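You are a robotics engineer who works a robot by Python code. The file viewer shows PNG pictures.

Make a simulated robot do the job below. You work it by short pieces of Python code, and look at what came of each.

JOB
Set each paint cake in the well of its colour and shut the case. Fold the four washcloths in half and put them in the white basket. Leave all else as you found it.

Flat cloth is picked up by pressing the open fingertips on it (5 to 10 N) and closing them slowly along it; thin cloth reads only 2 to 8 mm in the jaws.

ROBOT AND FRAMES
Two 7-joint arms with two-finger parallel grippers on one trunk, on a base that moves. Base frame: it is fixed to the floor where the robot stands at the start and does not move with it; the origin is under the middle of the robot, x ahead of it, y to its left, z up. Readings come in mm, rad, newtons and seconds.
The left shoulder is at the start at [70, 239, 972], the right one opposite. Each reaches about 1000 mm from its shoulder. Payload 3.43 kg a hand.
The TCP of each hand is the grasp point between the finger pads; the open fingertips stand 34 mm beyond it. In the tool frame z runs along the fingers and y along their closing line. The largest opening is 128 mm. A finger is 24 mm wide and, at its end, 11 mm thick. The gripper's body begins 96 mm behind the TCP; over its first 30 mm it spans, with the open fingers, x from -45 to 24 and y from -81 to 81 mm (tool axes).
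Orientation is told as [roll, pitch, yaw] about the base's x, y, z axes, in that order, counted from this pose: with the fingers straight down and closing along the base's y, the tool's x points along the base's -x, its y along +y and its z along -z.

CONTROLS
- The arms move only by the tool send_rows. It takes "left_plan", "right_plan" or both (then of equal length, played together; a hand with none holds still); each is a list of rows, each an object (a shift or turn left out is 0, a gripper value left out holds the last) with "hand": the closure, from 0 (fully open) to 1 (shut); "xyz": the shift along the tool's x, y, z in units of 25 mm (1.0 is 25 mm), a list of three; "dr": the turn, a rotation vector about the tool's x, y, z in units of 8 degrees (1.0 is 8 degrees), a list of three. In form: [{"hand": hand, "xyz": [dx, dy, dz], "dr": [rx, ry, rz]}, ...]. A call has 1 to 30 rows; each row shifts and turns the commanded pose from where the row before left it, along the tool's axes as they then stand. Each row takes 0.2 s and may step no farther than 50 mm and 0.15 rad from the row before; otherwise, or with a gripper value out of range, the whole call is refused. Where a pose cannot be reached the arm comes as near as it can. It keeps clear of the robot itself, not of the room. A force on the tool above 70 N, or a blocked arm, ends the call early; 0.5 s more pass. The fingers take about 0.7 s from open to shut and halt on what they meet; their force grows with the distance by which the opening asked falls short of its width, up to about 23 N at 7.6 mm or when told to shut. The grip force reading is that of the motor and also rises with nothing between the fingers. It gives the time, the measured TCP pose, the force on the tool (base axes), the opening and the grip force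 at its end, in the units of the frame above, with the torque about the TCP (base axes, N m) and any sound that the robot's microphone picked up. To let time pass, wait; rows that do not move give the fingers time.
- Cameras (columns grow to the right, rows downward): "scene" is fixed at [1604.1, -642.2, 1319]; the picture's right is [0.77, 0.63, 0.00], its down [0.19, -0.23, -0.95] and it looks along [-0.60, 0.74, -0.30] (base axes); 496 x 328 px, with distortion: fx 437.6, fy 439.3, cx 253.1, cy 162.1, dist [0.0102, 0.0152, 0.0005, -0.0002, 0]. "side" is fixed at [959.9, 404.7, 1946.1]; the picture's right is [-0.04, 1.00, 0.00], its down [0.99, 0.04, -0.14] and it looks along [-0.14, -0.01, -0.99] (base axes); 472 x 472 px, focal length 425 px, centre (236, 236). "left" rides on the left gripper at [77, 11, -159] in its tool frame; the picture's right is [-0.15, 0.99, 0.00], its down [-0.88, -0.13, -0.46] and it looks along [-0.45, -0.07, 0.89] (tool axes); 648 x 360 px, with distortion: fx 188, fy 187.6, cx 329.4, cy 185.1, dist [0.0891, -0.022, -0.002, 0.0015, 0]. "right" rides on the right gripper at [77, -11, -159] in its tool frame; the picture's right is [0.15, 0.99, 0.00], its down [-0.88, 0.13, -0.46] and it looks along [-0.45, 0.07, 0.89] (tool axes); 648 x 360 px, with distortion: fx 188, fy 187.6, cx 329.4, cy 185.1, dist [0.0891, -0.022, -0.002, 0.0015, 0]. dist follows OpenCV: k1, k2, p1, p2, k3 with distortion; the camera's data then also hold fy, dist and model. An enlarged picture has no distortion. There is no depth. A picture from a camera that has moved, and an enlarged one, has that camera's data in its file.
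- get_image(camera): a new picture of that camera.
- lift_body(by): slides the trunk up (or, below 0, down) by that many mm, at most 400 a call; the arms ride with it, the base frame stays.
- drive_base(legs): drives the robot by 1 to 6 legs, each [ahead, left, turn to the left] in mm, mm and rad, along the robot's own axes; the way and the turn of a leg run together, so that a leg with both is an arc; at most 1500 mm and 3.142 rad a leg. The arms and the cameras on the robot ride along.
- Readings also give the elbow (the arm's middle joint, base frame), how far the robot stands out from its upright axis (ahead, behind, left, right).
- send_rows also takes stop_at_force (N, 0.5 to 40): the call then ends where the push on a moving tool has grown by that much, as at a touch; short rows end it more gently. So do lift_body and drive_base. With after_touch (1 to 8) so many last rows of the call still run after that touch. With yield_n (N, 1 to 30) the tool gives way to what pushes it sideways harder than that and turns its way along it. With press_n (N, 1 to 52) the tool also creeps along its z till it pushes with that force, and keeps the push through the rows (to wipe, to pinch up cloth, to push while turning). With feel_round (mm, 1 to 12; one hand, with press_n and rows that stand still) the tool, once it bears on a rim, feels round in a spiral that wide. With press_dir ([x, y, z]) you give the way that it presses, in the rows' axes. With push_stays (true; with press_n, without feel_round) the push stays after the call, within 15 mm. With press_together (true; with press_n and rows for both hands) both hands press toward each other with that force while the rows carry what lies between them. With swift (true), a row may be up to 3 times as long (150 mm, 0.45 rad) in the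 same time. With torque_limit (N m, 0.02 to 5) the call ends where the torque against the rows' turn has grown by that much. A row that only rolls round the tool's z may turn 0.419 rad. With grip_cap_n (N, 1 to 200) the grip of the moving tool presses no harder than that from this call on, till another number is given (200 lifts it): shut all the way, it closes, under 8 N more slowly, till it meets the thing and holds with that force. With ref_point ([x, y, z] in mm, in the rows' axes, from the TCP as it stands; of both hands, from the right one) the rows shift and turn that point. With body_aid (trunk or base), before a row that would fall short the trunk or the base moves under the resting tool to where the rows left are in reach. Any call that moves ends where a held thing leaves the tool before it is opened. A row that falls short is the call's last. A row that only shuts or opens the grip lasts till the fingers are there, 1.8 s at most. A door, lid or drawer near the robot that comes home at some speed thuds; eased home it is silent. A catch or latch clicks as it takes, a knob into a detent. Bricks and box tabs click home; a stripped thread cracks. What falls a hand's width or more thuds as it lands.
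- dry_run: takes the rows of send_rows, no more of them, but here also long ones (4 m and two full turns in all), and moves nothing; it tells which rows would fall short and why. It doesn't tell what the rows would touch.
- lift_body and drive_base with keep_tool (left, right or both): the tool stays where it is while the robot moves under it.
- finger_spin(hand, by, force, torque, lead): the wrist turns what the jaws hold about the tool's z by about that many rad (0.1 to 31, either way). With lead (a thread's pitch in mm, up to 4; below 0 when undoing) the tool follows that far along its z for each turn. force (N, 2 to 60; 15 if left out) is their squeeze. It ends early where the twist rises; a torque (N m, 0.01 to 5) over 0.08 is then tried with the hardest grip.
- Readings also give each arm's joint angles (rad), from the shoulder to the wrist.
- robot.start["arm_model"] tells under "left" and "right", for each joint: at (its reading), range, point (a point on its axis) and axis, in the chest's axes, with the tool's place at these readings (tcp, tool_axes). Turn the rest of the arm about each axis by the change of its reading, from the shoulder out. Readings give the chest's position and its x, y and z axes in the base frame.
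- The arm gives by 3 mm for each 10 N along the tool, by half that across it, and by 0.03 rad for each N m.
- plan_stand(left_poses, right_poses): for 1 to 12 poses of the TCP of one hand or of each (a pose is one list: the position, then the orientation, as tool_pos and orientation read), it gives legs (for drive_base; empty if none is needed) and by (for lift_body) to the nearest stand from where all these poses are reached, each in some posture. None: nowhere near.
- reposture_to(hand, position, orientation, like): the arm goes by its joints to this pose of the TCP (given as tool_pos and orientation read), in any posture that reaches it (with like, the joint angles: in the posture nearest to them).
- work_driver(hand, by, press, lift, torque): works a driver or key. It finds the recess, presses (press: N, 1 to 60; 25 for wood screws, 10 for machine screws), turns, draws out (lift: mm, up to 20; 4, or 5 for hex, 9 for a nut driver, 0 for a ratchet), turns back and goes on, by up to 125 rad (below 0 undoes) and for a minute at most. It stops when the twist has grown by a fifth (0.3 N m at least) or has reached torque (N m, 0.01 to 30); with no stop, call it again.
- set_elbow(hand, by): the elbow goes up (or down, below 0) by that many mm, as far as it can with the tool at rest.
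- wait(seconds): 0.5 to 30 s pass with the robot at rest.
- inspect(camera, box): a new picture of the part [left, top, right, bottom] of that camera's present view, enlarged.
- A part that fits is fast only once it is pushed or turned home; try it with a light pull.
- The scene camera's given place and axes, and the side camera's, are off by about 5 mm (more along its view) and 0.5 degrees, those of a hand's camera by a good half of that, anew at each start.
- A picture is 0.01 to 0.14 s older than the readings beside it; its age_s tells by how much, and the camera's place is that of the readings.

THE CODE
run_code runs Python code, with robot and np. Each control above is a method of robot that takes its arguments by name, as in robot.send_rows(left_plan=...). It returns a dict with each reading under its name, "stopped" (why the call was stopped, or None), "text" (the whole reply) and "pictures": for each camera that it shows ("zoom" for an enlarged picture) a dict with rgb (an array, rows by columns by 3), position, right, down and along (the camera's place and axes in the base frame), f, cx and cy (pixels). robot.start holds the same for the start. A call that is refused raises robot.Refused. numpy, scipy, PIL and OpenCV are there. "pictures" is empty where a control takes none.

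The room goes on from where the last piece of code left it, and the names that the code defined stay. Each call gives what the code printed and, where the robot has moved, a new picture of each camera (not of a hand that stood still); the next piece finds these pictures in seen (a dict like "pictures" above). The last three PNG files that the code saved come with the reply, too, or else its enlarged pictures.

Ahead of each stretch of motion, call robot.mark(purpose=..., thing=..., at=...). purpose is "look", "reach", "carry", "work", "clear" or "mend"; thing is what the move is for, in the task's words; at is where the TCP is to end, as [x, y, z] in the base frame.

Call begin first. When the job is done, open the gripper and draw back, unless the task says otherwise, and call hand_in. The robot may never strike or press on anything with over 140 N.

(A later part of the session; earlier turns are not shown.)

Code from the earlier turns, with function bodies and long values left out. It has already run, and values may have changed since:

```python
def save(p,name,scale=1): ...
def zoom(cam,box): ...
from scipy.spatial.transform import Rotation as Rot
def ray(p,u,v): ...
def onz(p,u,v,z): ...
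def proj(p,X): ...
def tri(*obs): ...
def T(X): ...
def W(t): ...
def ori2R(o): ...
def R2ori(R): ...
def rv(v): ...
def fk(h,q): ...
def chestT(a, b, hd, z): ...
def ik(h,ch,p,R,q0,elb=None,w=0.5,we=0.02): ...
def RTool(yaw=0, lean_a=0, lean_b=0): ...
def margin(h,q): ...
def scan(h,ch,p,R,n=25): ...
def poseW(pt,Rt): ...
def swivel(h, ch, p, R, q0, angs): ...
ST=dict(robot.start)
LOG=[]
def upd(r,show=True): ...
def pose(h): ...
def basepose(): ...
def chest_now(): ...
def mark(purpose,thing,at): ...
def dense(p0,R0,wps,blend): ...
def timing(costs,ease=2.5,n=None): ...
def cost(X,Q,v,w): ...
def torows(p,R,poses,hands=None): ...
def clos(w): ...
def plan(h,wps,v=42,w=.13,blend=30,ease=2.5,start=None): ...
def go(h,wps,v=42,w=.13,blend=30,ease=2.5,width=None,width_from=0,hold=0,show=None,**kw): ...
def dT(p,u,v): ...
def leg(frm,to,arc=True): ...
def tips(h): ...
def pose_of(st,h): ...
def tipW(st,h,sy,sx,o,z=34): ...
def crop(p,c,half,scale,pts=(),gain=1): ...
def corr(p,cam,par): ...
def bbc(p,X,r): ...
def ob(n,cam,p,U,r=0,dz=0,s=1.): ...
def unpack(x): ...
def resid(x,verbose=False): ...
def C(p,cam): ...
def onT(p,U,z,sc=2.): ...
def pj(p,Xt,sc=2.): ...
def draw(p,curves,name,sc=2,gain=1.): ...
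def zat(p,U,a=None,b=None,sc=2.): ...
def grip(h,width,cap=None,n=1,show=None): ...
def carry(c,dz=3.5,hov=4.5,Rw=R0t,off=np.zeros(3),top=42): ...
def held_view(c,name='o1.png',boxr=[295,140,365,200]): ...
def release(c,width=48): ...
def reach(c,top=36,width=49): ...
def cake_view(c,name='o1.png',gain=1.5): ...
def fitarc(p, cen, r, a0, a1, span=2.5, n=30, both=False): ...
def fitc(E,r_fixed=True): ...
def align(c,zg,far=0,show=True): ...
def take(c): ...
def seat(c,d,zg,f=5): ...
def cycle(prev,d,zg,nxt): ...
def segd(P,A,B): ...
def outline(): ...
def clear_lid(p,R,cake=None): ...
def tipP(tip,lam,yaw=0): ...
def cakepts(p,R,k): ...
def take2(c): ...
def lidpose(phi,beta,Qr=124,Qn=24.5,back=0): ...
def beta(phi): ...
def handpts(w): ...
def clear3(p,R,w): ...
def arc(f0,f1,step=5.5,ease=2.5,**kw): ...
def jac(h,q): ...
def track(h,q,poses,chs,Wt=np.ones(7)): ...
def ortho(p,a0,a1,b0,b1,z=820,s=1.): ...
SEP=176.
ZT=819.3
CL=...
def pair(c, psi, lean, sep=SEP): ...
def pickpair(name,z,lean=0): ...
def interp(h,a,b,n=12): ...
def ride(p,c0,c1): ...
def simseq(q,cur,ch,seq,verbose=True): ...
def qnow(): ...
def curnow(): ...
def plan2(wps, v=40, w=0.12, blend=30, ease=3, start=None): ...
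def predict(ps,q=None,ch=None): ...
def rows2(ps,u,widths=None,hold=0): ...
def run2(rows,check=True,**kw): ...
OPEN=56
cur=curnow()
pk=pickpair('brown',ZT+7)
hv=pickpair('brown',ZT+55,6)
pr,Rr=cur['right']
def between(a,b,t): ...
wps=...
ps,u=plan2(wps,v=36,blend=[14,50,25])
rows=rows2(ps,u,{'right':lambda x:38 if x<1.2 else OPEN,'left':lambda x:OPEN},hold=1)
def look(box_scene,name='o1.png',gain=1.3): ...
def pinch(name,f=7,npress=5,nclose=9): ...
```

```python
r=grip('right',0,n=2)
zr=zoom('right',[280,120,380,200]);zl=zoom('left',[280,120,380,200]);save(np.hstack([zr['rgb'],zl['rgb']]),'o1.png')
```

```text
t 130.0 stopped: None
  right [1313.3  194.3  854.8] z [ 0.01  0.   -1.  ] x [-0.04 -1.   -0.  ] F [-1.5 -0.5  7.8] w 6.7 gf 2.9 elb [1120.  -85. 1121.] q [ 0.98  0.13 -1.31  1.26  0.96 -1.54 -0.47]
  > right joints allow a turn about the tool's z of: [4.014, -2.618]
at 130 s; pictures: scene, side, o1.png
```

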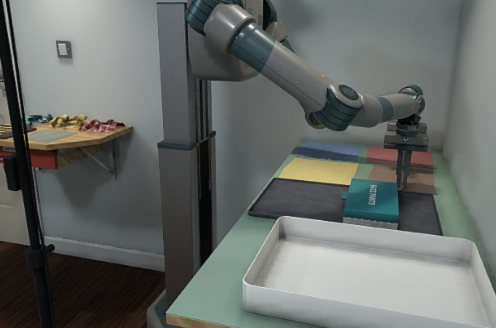

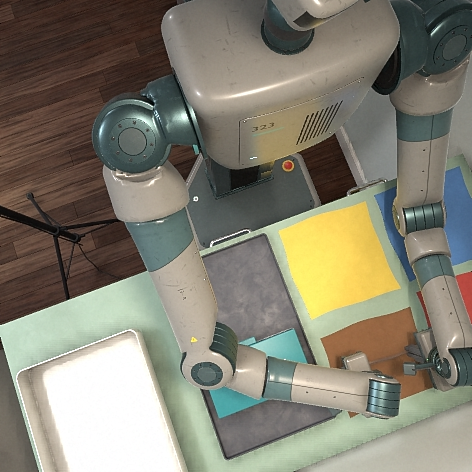

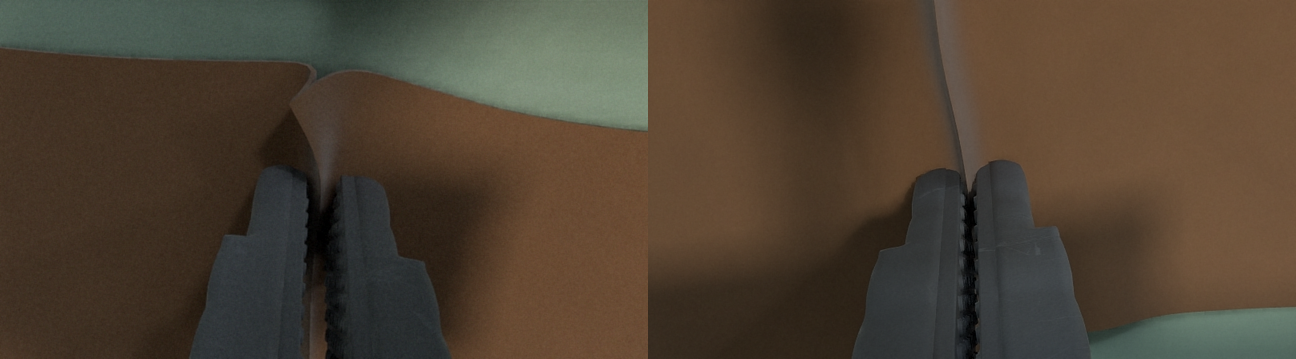

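```python
print(LOG[-2]['text'])
r=grip('right',0,cap=200,n=3)
```

```text
time_s: 129.5
left_tool_pos: [1074.6, 852.4, 855.6]
left_orientation: [-0.004, -0.005, 1.925]
left_ft_force: [-0.4, 0.0, 7.7]
left_mean force: [-0.39, 0.02, 6.62]
left_ft_torque: [0.08, 0.02, 0.03]
left_gripper_width: 2.3
left_gripper_force: 21.6
left_joint angles: [0.525, 0.103, -0.278, 1.471, 0.236, -1.946, 1.817]
left_elbow: [750.0, 808.0, 999.0]
right_tool_pos: [1136.0, 687.1, 854.8]
right_orientation: [-0.005, -0.002, 1.925]
right_ft_force: [-1.1, -1.2, 7.6]
right_mean force: [-1.48, -0.47, 6.53]
right_ft_torque: [-0.06, 0.04, 0.0]
right_gripper_width: 6.7
right_gripper_force: 2.1
right_joint angles: [0.979, 0.131, -1.306, 1.264, 0.956, -1.539, -0.473]
right_elbow: [1066.0, 355.0, 1121.0]
left joints allow a turn about the tool's z of: [5.411, -1.571]
right joints allow a turn about the tool's z of: [4.014, -2.618]
trunk travel left (down, up): [-832.0, 108.0]
robot x, y, heading: [572.1, 436.5, 0.394]
stands out: [690.0, 300.0, 340.0, 340.0]
chest position: [569.9, 436.7, 1352.1]
chest axes: [[0.9247, 0.3807, -0.0027], [-0.3807, 0.9247, -0.0002], [0.0024, 0.0012, 1.0]]
t 130.7 stopped: None
  right [1313.3  194.3  854.8] z [ 0.01  0.   -1.  ] x [-0.04 -1.   -0.  ] F [-1.6 -0.7  7.9] w 6.7 gf 2.1 elb [1120.  -85. 1121.] q [ 0.98  0.13 -1.31  1.26  0.96 -1.54 -0.47]
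  > right joints allow a turn about the tool's z of: [4.014, -2.618]
at 131 s; pictures: scene, side
```

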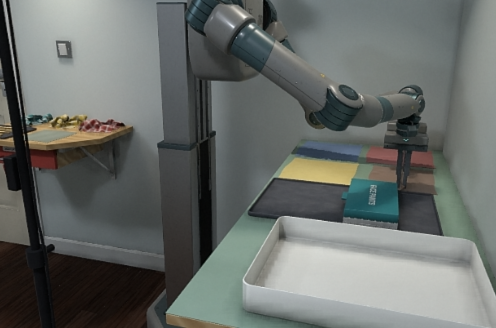

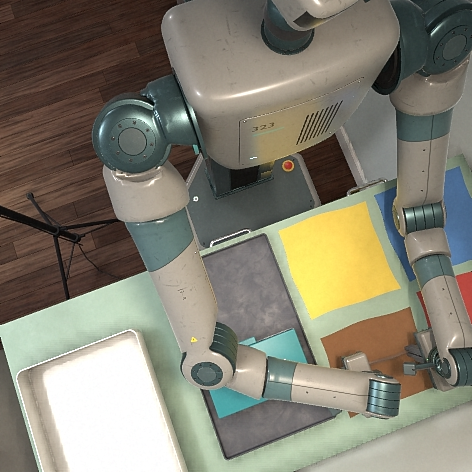

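```python
mark('mend','brown washcloth',pose('right')[0])
upd(robot.send_rows(right_plan=[{'hand':clos(14)},{'hand':1.0},{'hand':1.0}]),'right')
```

```text
t 132.1 stopped: None
  right [1313.6  194.3  854.9] z [ 0. -0. -1.] x [-0.04 -1.    0.  ] F [ 0.2 -0.1  1.2] w 2.3 gf 22.4 elb [1120.  -85. 1121.] q [ 0.98  0.13 -1.31  1.26  0.96 -1.54 -0.47]
  > right joints allow a turn about the tool's z of: [4.014, -2.618]
at 132 s; pictures: scene, right, side
```

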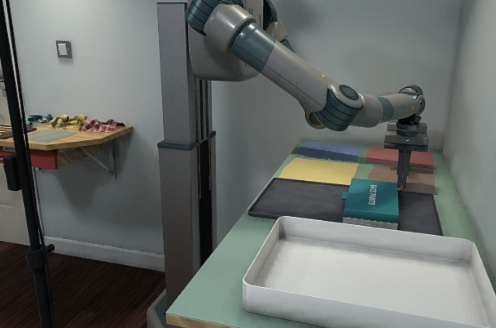

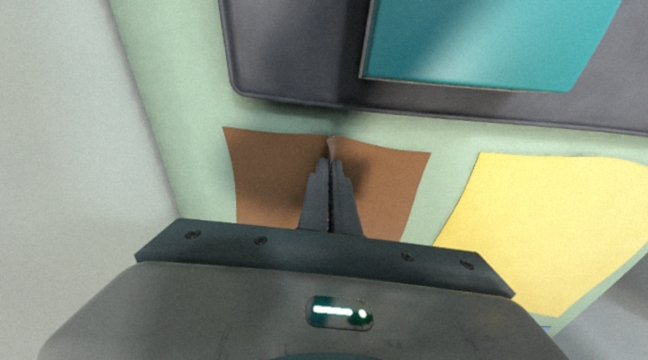

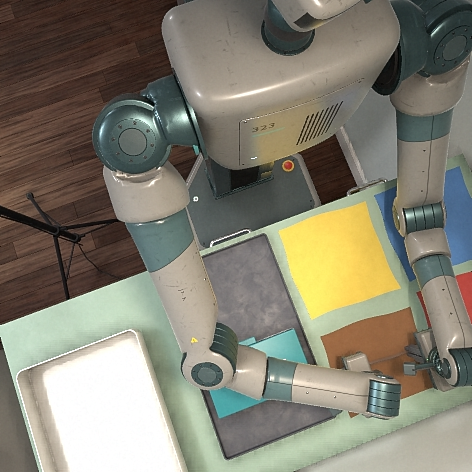

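```python
def pairnow():
    (pl,Rl),(pr,Rr)=pose('left'),pose('right');tl=pl+34*Rl[:,2];tr=pr+34*Rr[:,2];d=tl-tr
    return (tl+tr)/2,np.degrees(np.arctan2(-d[0],d[1])),np.linalg.norm(d)
def pw(lst): return {h:[x[h] for x in lst] for h in('left','right')}
def pairpath(keys,sep,v=36,w=.11,blend=30,ease=3,start=None):
    # keys: (centre, psi, lean), the first one being the present state; both hands follow one rigid pair
    U,X,Q=dense(keys[0][0],np.eye(3),[(k[0],np.eye(3)) for k in keys[1:]],blend)
    psi=np.interp(U,np.arange(len(keys)),[k[1] for k in keys]);ln=np.interp(U,np.arange(len(keys)),[k[2] for k in keys])
    PP=[pair(x,a,b,sep) for x,a,b in zip(X,psi,ln)]
    c=np.max([cost(np.array([p[h][0] for p in PP]),Rot.from_matrix([p[h][1] for p in PP]),v,w) for h in('left','right')],0)
    idx=timing(c,ease);idx[-1]=len(c)
    return {h:[PP[i][h] for i in idx] for h in('left','right')},U[idx]
c,psi,sep=pairnow();print(c,psi,sep)
keys=[(c,psi,0),(c+[0,0,95],psi,14),(np.array([1295,270,1000.]),-15,30)]
ps,u=pairpath(keys,sep-.5,v=26);print(len(u));predict(ps)
mark('work','brown washcloth',ps['right'][-1][0])
run2(rows2(ps,u))
zs=look([330,90,460,215])
```

```text
[1317.26  282.5   821.25] -2.279983432454923 176.57646277996065
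11
 pred left [ 0.51  0.33 -0.39  2.11  0.45 -1.89  1.93] elb end [ 989.  548. 1010.] elb b range 455.0 548.0 elb zmin 997.0 wrist bmax 390.0 m 0.04 err 0.0
 pred right [ 1.1   0.19 -1.38  1.96  0.64 -1.96  0.19] elb end [1143. -111. 1164.] elb b range -124.0 -85.0 elb zmin 1122.0 wrist bmax 220.0 m 0.05 err 0.0
t 134.8 stopped: None
  left [1301.   360.2 1025.7] z [ 0.48 -0.14 -0.87] x [-0.26 -0.97  0.01] F [-0.5 -1.1  0.4] w 2.3 gf 21.4 elb [975. 491. 985.] q [ 0.45  0.18 -0.24  2.12  0.32 -1.96  1.74]
  right [1254.7  188.7 1026.3] z [ 0.48 -0.13 -0.87] x [-0.26 -0.97 -0.  ] F [ 0.5 -0.2 -1.4] w 2.3 gf 23.5 elb [1152. -116. 1187.] q [ 1.16  0.21 -1.46  1.97  0.69 -1.92  0.26]
  > left joints allow a turn about the tool's z of: [6.283, -1.571]
  > right joints allow a turn about the tool's z of: [2.793, -4.014]
at 135 s; pictures: scene, right, left, side, o1.png
```

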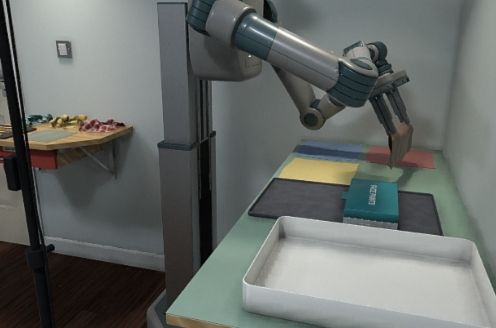

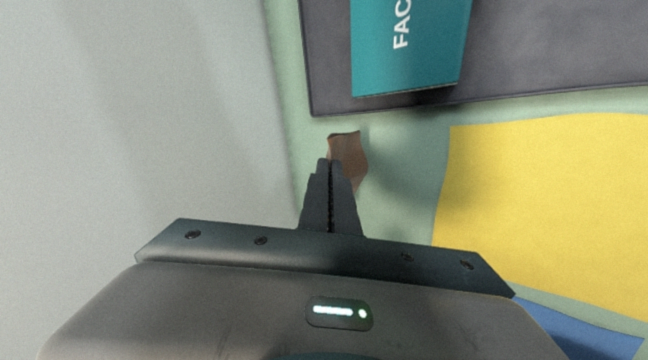

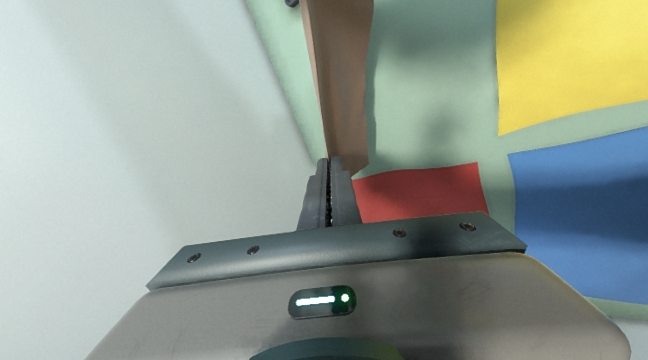

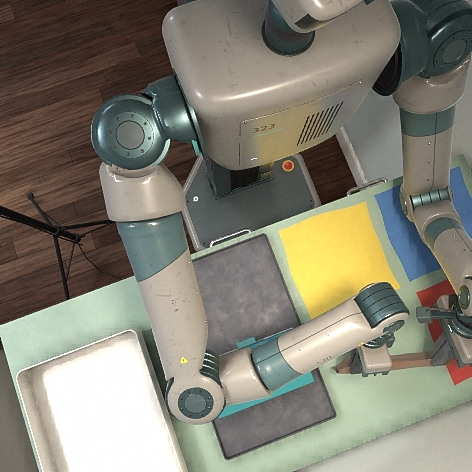

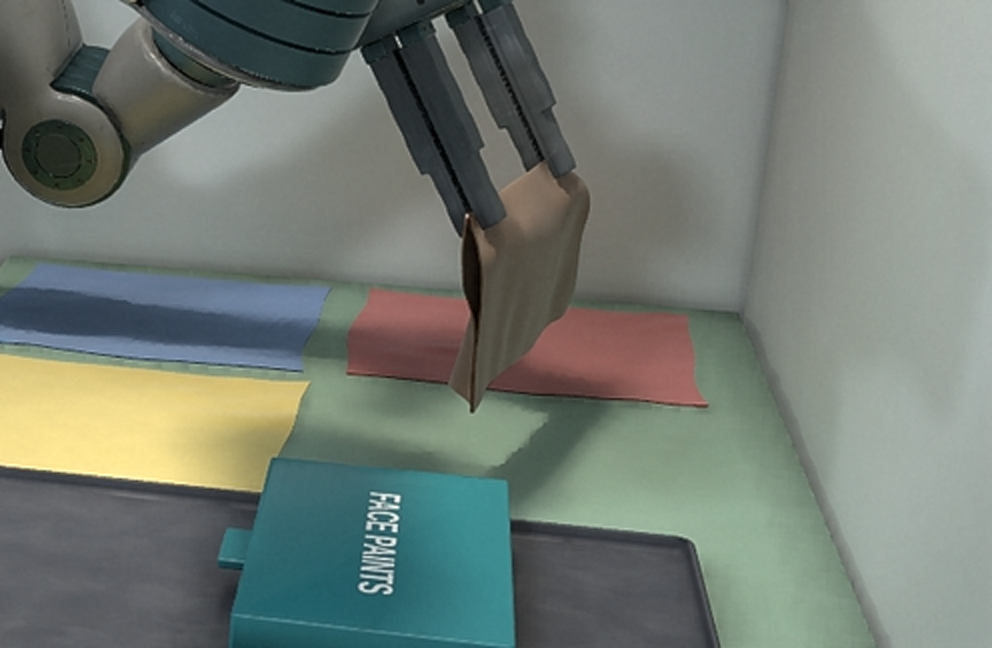

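```python
zb_=zat(zs,(473,411),b=152);print('lowest corner',zb_,'fold end',zat(zs,(469,216),b=148),pairnow())
BST=(715,170,-58)
def drive(to,purpose,thing,show=True):
    c0=chest_now();c1=chestT(*to,c0[0][2]);mark(purpose,thing,ride(curnow(),c0,c1)['right'][0])
    r=upd(robot.drive_base(legs=[leg(basepose(),to)]),show);print(np.round(basepose(),1),ST['stands out']);return r
if zb_[2]>888:
    drive(BST,'carry','brown washcloth');print(pairnow())
    zs=look([250,110,480,300])
```

```text
lowest corner [1274.41  152.    890.41] fold end [1260.8   148.   1010.34] (array([1294.25,  269.97,  996.55]), np.float64(-15.095107625958937), np.float64(177.2769242873586))
t 138.2 stopped: None
  left [1185.6 -251.2 1025.4] z [ 0.14 -0.48 -0.86] x [-0.95 -0.3   0.01] F [-1.7 -0.   1. ] w 2.3 gf 21.3 elb [1122.   95.  985.] q [ 0.44  0.19 -0.24  2.12  0.31 -1.96  1.74]
  right [1016.  -303.4 1025.8] z [ 0.15 -0.48 -0.86] x [-0.95 -0.3  -0.  ] F [ 0.4  0.2 -1.1] w 2.3 gf 23.2 elb [ 702. -379. 1187.] q [ 1.16  0.21 -1.47  1.98  0.69 -1.91  0.26]
[708.3 170.4 -58.2] [640.0, 300.0, 380.0, 360.0]
(array([1105.87, -293.66,  996.23]), np.float64(-72.85238488339549), np.float64(177.24534240779244))
at 138 s; pictures: scene, right, left, side, o1.png
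```

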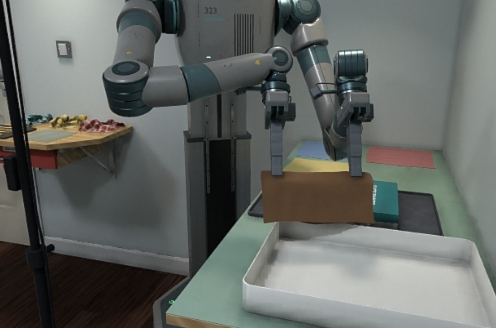

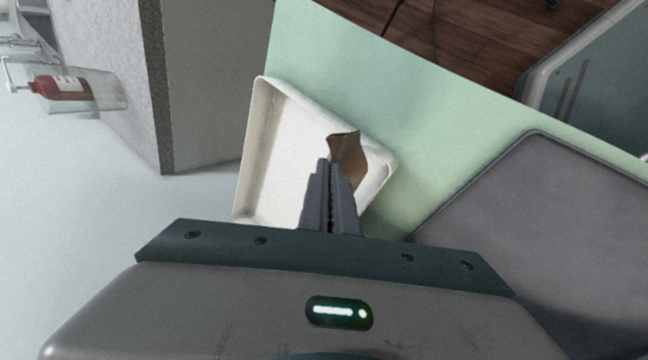

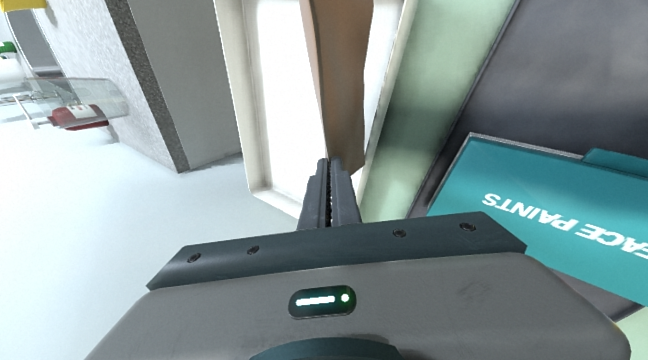

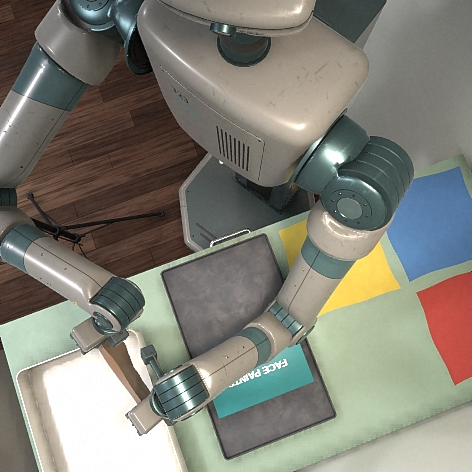

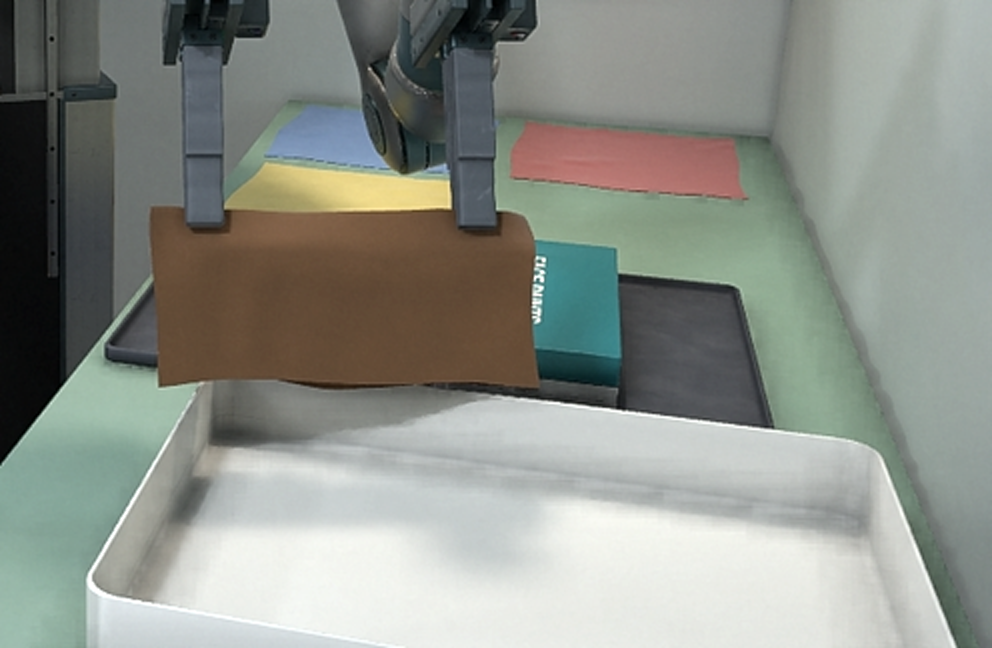

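```python
ZF=823.5
def laypath(b_edge,zf,lean=35,ac=1180,lean0=35,L=106):
    c,psi,sep=pairnow();R=pose('right')[1];l0=np.degrees(np.arccos(-R[2,2]))
    keys=[(c,psi,l0),(np.array([ac,b_edge+75,1000.]),-90,lean0),(np.array([ac,b_edge+4,zf+L+22]),-90,lean0),(np.array([ac,b_edge+L+4,zf+14.5]),-90,lean)]
    U,X,Q=dense(keys[0][0],np.eye(3),[(k[0],np.eye(3)) for k in keys[1:]],[50,14])
    ps_=np.interp(U,range(4),[k[1] for k in keys]);ln=np.interp(U,range(4),[k[2] for k in keys])
    PP=[pair(x,a,b,sep-.7) for x,a,b in zip(X,ps_,ln)]
    cs_=np.max([cost(np.array([p[h][0] for p in PP]),Rot.from_matrix([p[h][1] for p in PP]),1,.11/34) for h in('left','right')],0)
    cs_=cs_/np.interp(U[1:],[0,1,1.8,3],[34,34,16,16]);idx=timing(cs_,3);idx[-1]=len(cs_)
    return {h:[PP[i][h] for i in idx] for h in('left','right')},U[idx],X[idx]
ps,u,X=laypath(-544,ZF);print(X.round().T);predict(ps)
mark('carry','brown washcloth',ps['right'][-1][0])
run2(rows2(ps,u,hold=1));print(pairnow())
zs=look([240,190,440,320])
```

```text
[[1108. 1114. 1124. 1136. 1147. 1159. 1169. 1176. 1180. 1180. 1180. 1180. 1180. 1180. 1180. 1180. 1180. 1180. 1180. 1180. 1180. 1180. 1180.]
 [-300. -314. -337. -364. -391. -418. -445. -472. -497. -515. -529. -534. -524. -513. -502. -492. -481. -471. -460. -449. -441. -436. -434.]
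 [ 996.  997.  997.  998.  998.  999.  998.  992.  981.  969.  959.  946.  934.  923.  911.  900.  889.  877.  866.  854.  845.  840.  838.]]
 pred left [ 0.62  0.15 -0.28  1.19  0.5  -1.19  1.2 ] elb end [1143.   33. 1025.] elb b range -66.0 91.0 elb zmin 987.0 wrist bmax -143.0 m 0.07 err 0.0
 pred right [ 1.04  0.01 -1.55  1.18  0.47 -1.54  0.26] elb end [ 764. -316. 1135.] elb b range -380.0 -316.0 elb zmin 1135.0 wrist bmax -194.0 m 0.1 err 0.0
t 143.6 stopped: None
  left [1268.6 -414.8  865.4] z [ 0.   -0.57 -0.82] x [-1. -0. -0.] F [-2.5 -0.8  1.1] w 2.3 gf 21.7 elb [1141.   37. 1024.] q [ 0.61  0.15 -0.27  1.21  0.5  -1.2   1.2 ]
  right [1091.9 -414.3  865.4] z [ 0.   -0.57 -0.82] x [-1. -0. -0.] F [ 0.4  0.2 -0.9] w 2.3 gf 22.8 elb [ 765. -323. 1151.] q [ 1.08  0.01 -1.63  1.2   0.54 -1.52  0.32]
  > left joints allow a turn about the tool's z of: [4.887, -2.269]
  > right joints allow a turn about the tool's z of: [3.316, -3.665]
(array([1180.33, -434.03,  837.53]), np.float64(-90.16682374843384), np.float64(176.6526835832657))
at 144 s; pictures: scene, right, left, side, o1.png
```

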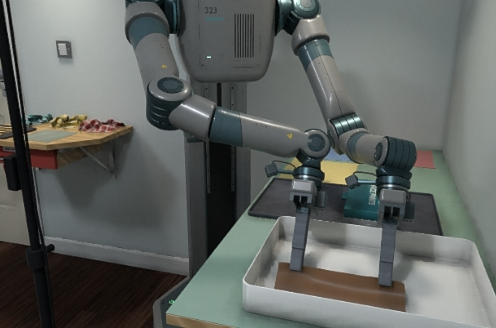

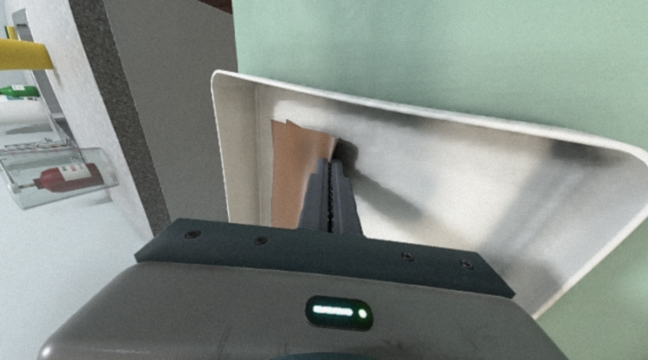

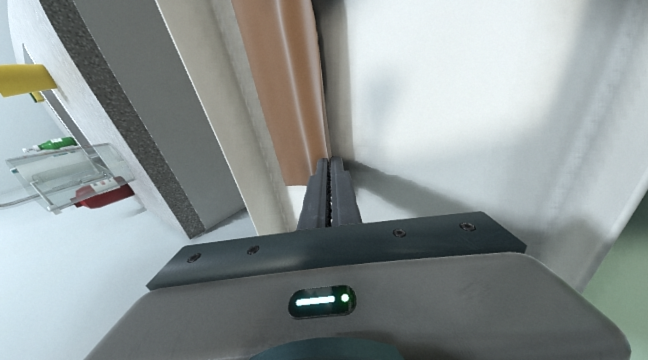

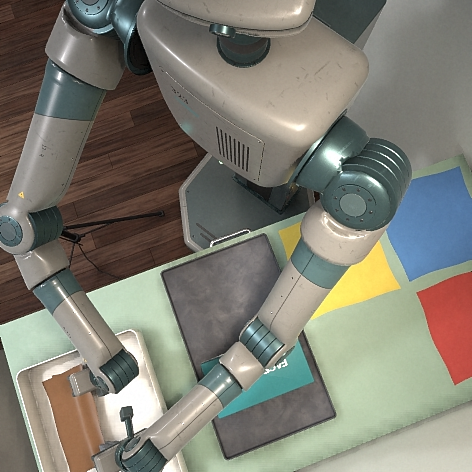

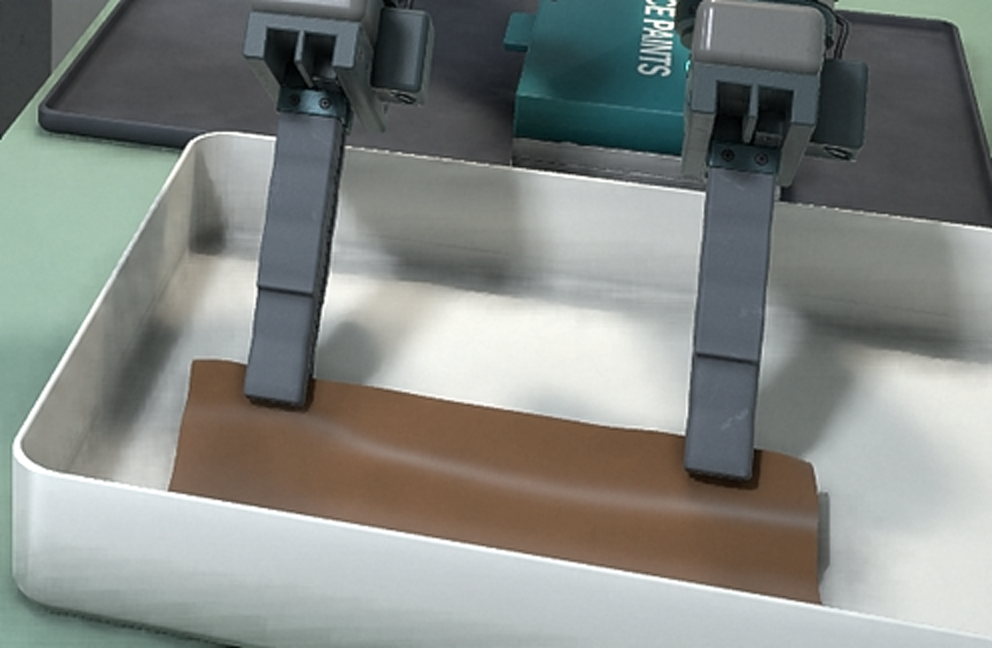

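```python
STAND={'yellow':(440,230,0),'blue':(450,335,12),'red':(725,335,12)}
def retreat_plan(nxt,ztip=945,lean=22,back=40):
    c,psi,sep=pairnow();R=pose('right')[1];l0=np.degrees(np.arccos(-R[2,2]))
    c0=chest_now();c1=chestT(*STAND[nxt],c0[0][2]);l,r=CL[nxt];m=(l+r)/2
    tgt=c0[0]+c0[1]@(c1[1].T@(np.array([m[0],m[1],ztip])-c1[0]));tgt[2]=ztip
    ps1=-2.3-STAND[nxt][2]+basepose()[2]
    k1=c-back*R[:,2];k2=np.array([c[0]-8,min(k1[1]+18,-310),ztip-22])
    keys=[(c,psi,l0),(k1,psi,l0),(k2,psi+4,(l0+lean)/2),(tgt,ps1,lean)]
    return pairpath(keys,SEP,v=30,blend=[15,30])
ps,u=retreat_plan('yellow');print(len(u));qq=predict(ps)
print(np.array([p+34*R[:,2] for p,R in ps['right']]).round().T)
c1=chestT(*STAND['yellow'],1351);cur1=ride({h:ps[h][-1] for h in ps},chest_now(),c1)
simseq(qq,cur1,c1,[('pick',pickpair('yellow',ZT))])
rows=rows2(ps,u,{h:(lambda x:20 if x<1.3 else OPEN) for h in ps})
print(robot.dry_run(**rows)['text'])
save(zoom('side',[10,350,130,470]),'o1.png',2)
```

```text
12
 pred left [ 0.52  0.27 -0.55  2.02  0.34 -1.96  2.21] elb end [1156.   90. 1003.] elb b range 35.0 90.0 elb zmin 984.0 wrist bmax -182.0 m 0.04 err 0.0
 pred right [ 1.2   0.38 -1.55  1.92  0.82 -1.59  0.  ] elb end [ 638. -410. 1203.] elb b range -410.0 -324.0 elb zmin 1151.0 wrist bmax -258.0 m 0.34 err 0.0
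[[1092. 1092. 1091. 1088. 1077. 1062. 1047. 1031. 1016. 1004.  997.  995.]
 [-430. -422. -410. -404. -396. -390. -383. -375. -368. -361. -358. -356.]
 [ 842.  855.  876.  901.  920.  928.  932.  936.  939.  943.  944.  945.]]
  pick left [ 0.56  0.19 -0.56  1.52  0.46 -1.9   2.1 ] elb [ 756.  534. 1008.] m 0.05 err 0.0
  pick right [ 1.08  0.28 -1.53  1.43  1.12 -1.41 -0.35] elb [ 879.  -99. 1156.] m 0.44 err 0.0
every row is in reach
at 144 s; pictures: scene, side, o1.png
```

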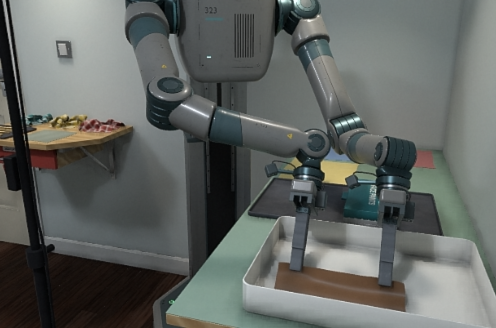

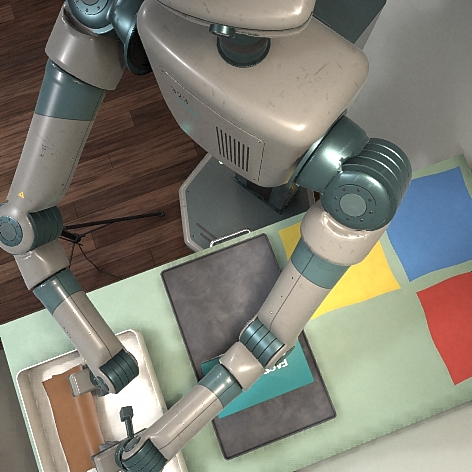

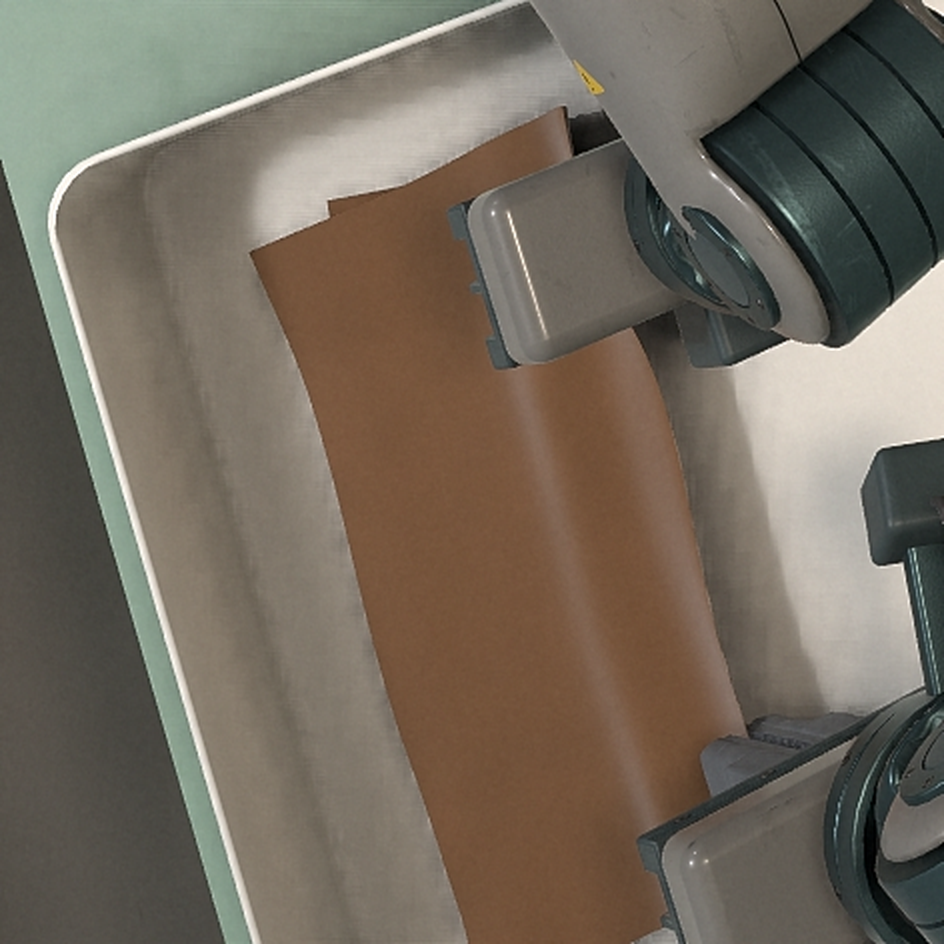

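```python
zr=C(zoom('right',[255,105,365,185]),'right');draw(zr,[],'o1.png',gain=1.4)
zs=C(zoom('scene',[360,265,430,320]),'scene');draw(zs,[],'o2.png',gain=1.5)
zl=C(zoom('left',[220,0,400,220]),'left');draw(zl,[],'o3.png',gain=1.0)
zz=C(zoom('side',[10,350,130,470]),'side')
for U in[(250,254),(328,202),(565,106),(466,940)]: print(onT(zz,U,826))
```

```text
[1063.91 -540.67  826.  ]
[1057.23 -512.26  826.  ]
[1055.47 -431.1   826.  ]
[1286.91 -536.88  826.  ]
at 144 s; pictures: o1.png, o2.png, o3.png
```

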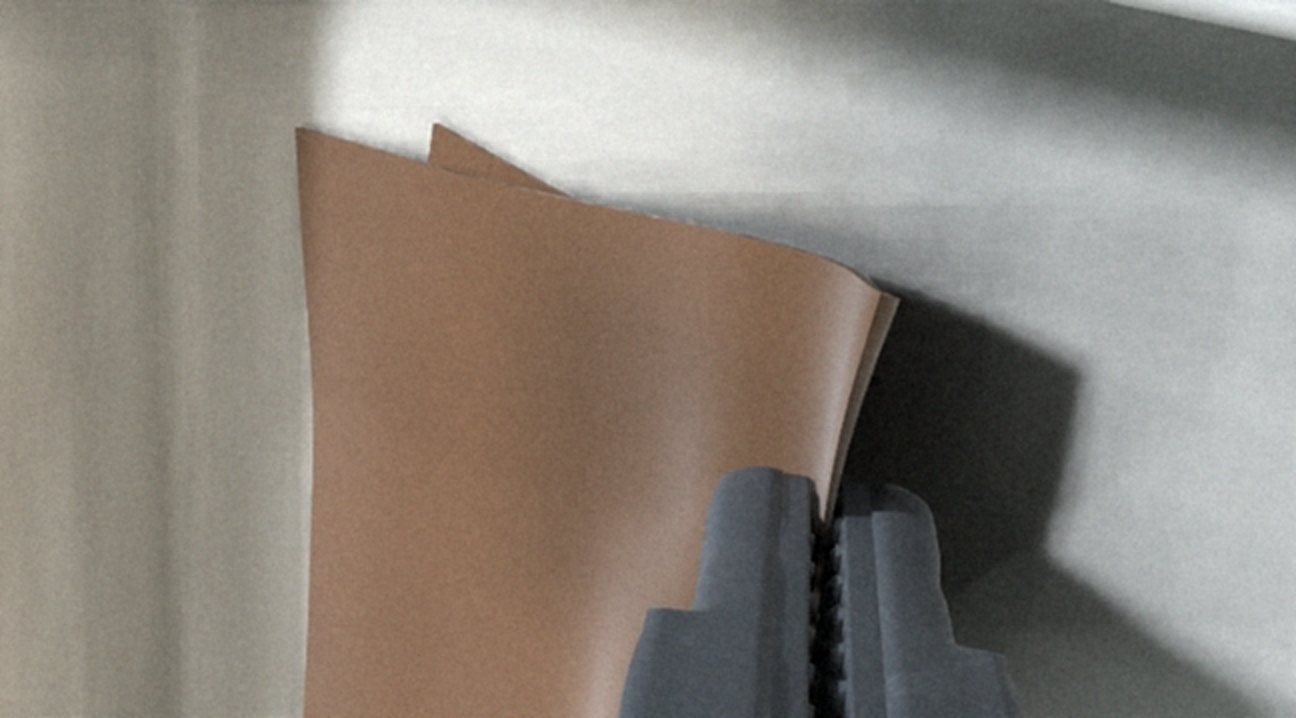

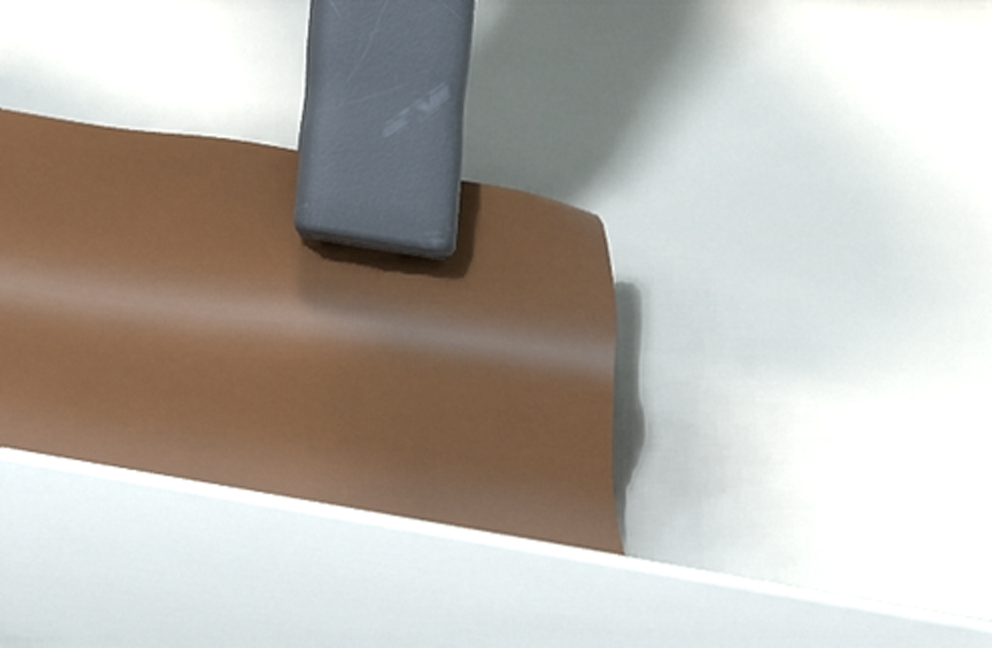

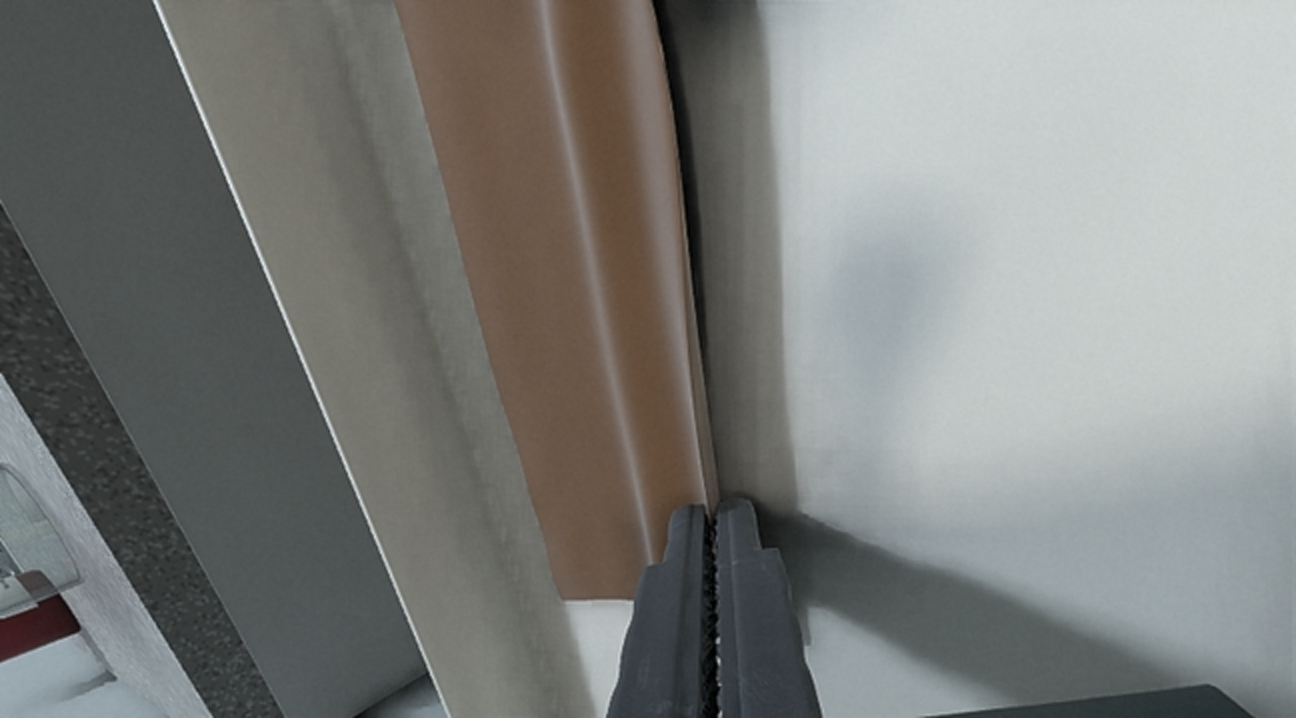

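```python
c,psi,sep=pairnow()
ps,u=pairpath([(c,psi,35),(c+[0,30,0],psi,35)],sep,v=9,ease=2)
mark('work','brown washcloth',ps['right'][-1][0])
run2(rows2(ps,u,hold=1),check=False)
zz=C(zoom('side',[10,350,130,470]),'side');draw(zz,[],'o1.png')
zr=C(zoom('right',[255,105,365,185]),'right');draw(zr,[],'o2.png',gain=1.4)
zs=look([260,240,430,325],'o3.png')
```

```text
t 145.2 stopped: None
  left [1268.9 -384.3  865.7] z [-0.01 -0.57 -0.82] x [-1.    0.01  0.  ] F [-3.  -0.5  0.4] w 2.3 gf 21.4 elb [1143.   65. 1009.] q [ 0.55  0.19 -0.26  1.32  0.52 -1.24  1.21]
  right [1092.  -384.9  865.7] z [-0.01 -0.57 -0.82] x [-1.    0.01  0.01] F [ 0.4 -0.3 -0.6] w 2.3 gf 23.2 elb [ 770. -314. 1144.] q [ 1.07 -0.01 -1.63  1.24  0.52 -1.58  0.36]
  > left joints allow a turn about the tool's z of: [6.109, -2.269]
  > right joints allow a turn about the tool's z of: [3.316, -3.665]
at 145 s; pictures: scene, right, left, side, o1.png, o2.png, o3.png
```

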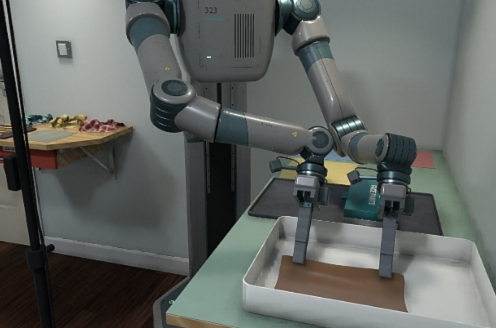

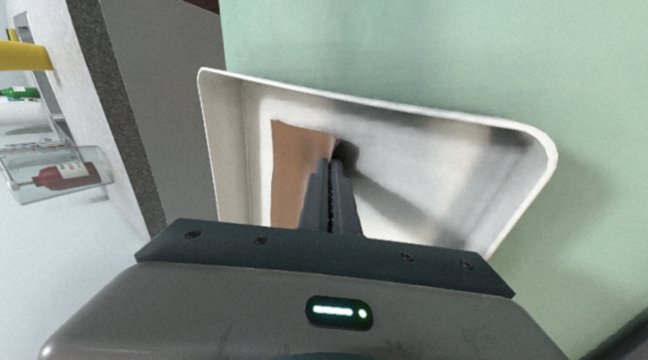

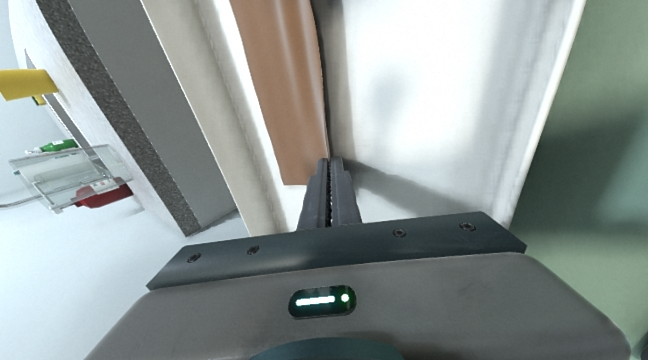

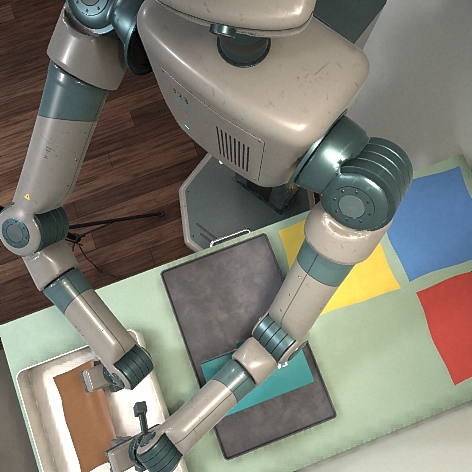

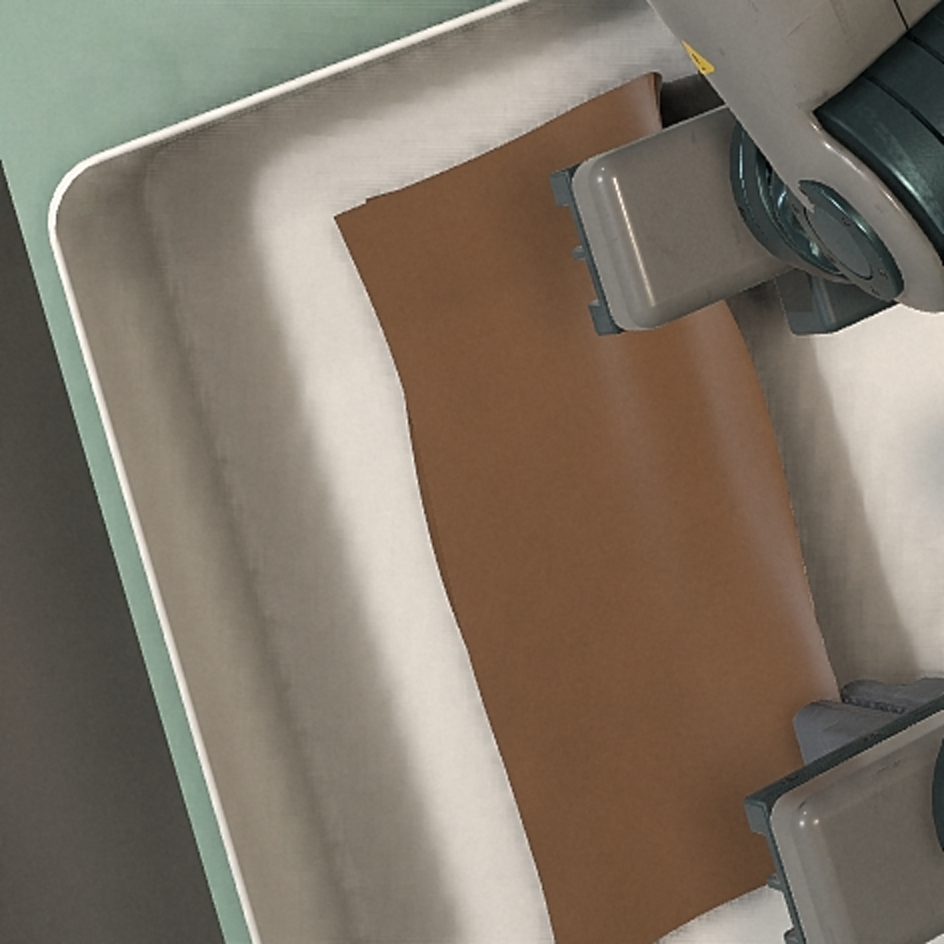

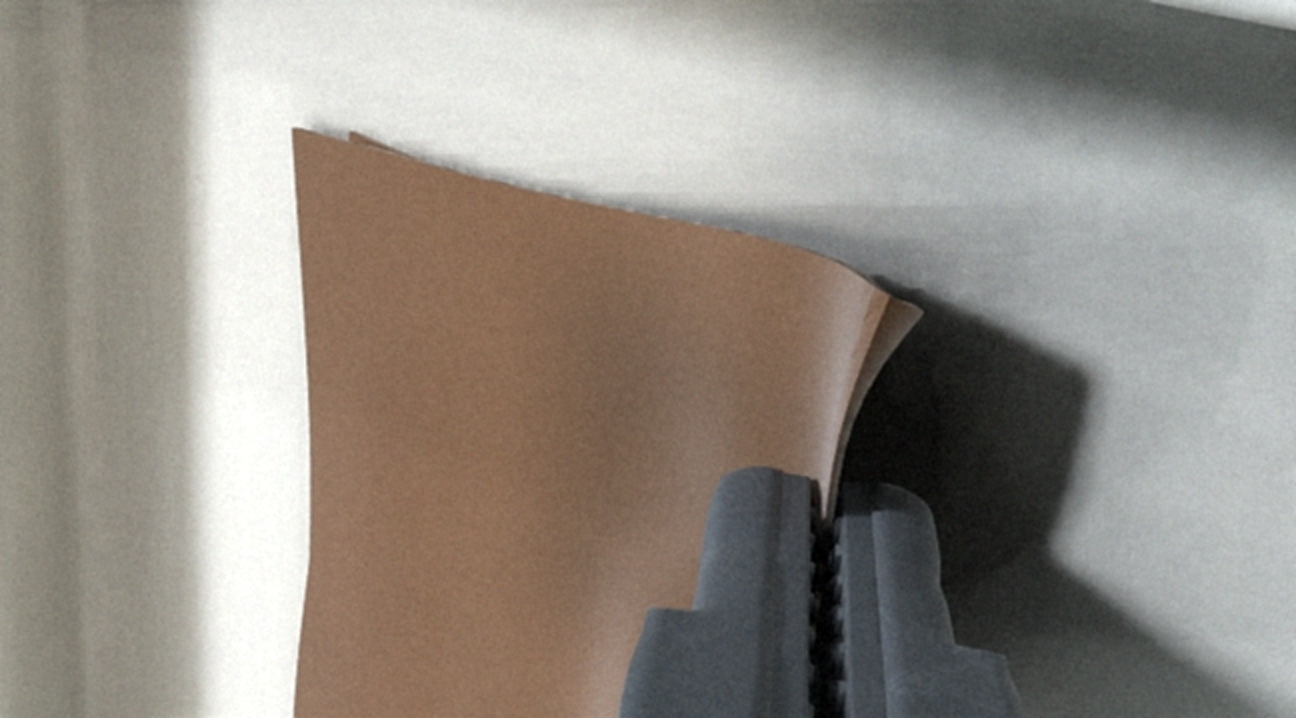

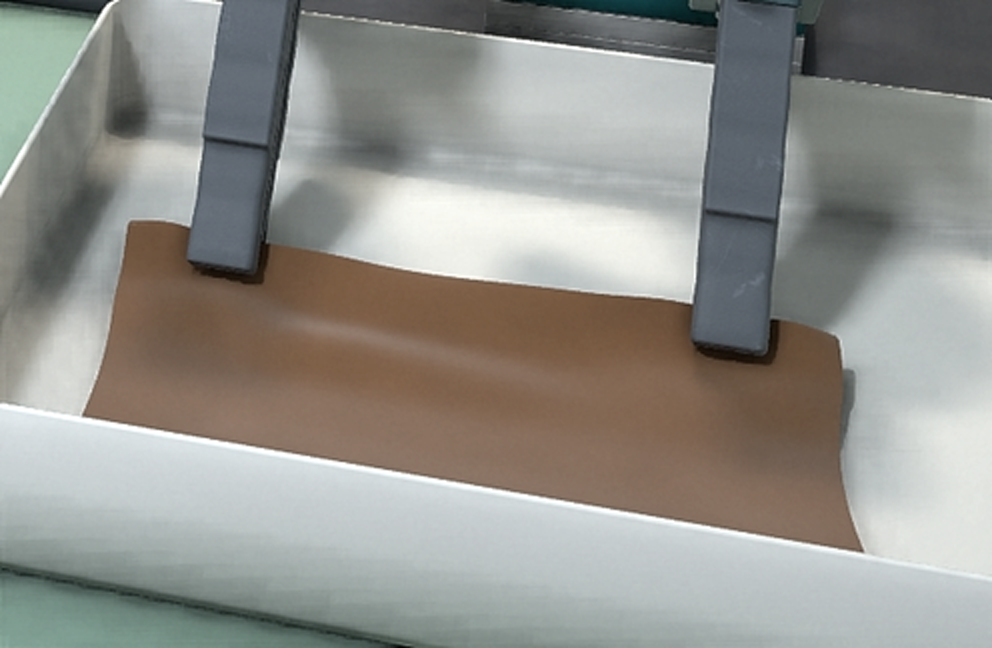

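```python
def let_go(name,nxt,**kw):
    ps,u=retreat_plan(nxt,**kw);predict(ps)
    rows=rows2(ps,u,{h:(lambda x:20 if x<1.3 else OPEN) for h in ps})
    for k in rows: rows[k]=[{'hand':clos(20)}]+rows[k]
    mark('clear',name+' washcloth',ps['right'][-1][0]);return run2(rows)
let_go('brown','yellow')
def basket_view(name='o1.png'):
    zz=C(zoom('side',[10,335,160,472]),'side');draw(zz,[],name)
    zs=look([245,215,445,328],'o2.png');return zz,zs
zz,zs=basket_view()
```

```text
pred left [ 0.52  0.27 -0.56  2.02  0.34 -1.96  2.22] elb end [1158.   91. 1004.] elb b range 65.0 92.0 elb zmin 984.0 wrist bmax -181.0 m 0.05 err 0.0
 pred right [ 1.19  0.38 -1.54  1.92  0.82 -1.59 -0.  ] elb end [ 638. -409. 1201.] elb b range -409.0 -318.0 elb zmin 1145.0 wrist bmax -228.0 m 0.3 err 0.0
t 148.5 stopped: None
  left [1140.8 -258.6  976.2] z [ 0.19 -0.33 -0.93] x [-0.87 -0.49 -0.  ] F [-0.7  0.8  0.2] w 56.3 gf 0.1 elb [1106.   84.  982.] q [ 0.45  0.15 -0.43  2.03  0.2  -2.01  2.04]
  right [ 987.4 -345.1  975.6] z [ 0.19 -0.33 -0.93] x [-0.87 -0.49 -0.  ] F [ 0.1 -0.  -0.6] w 56.3 gf 0.1 elb [ 634. -408. 1201.] q [ 1.19  0.38 -1.54  1.94  0.81 -1.59  0.  ]
  > left joints allow a turn about the tool's z of: [6.283, -1.047]
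  > right joints allow a turn about the tool's z of: [3.665, -3.665]
at 148 s; pictures: scene, right, left, side, o1.png, o2.png
```

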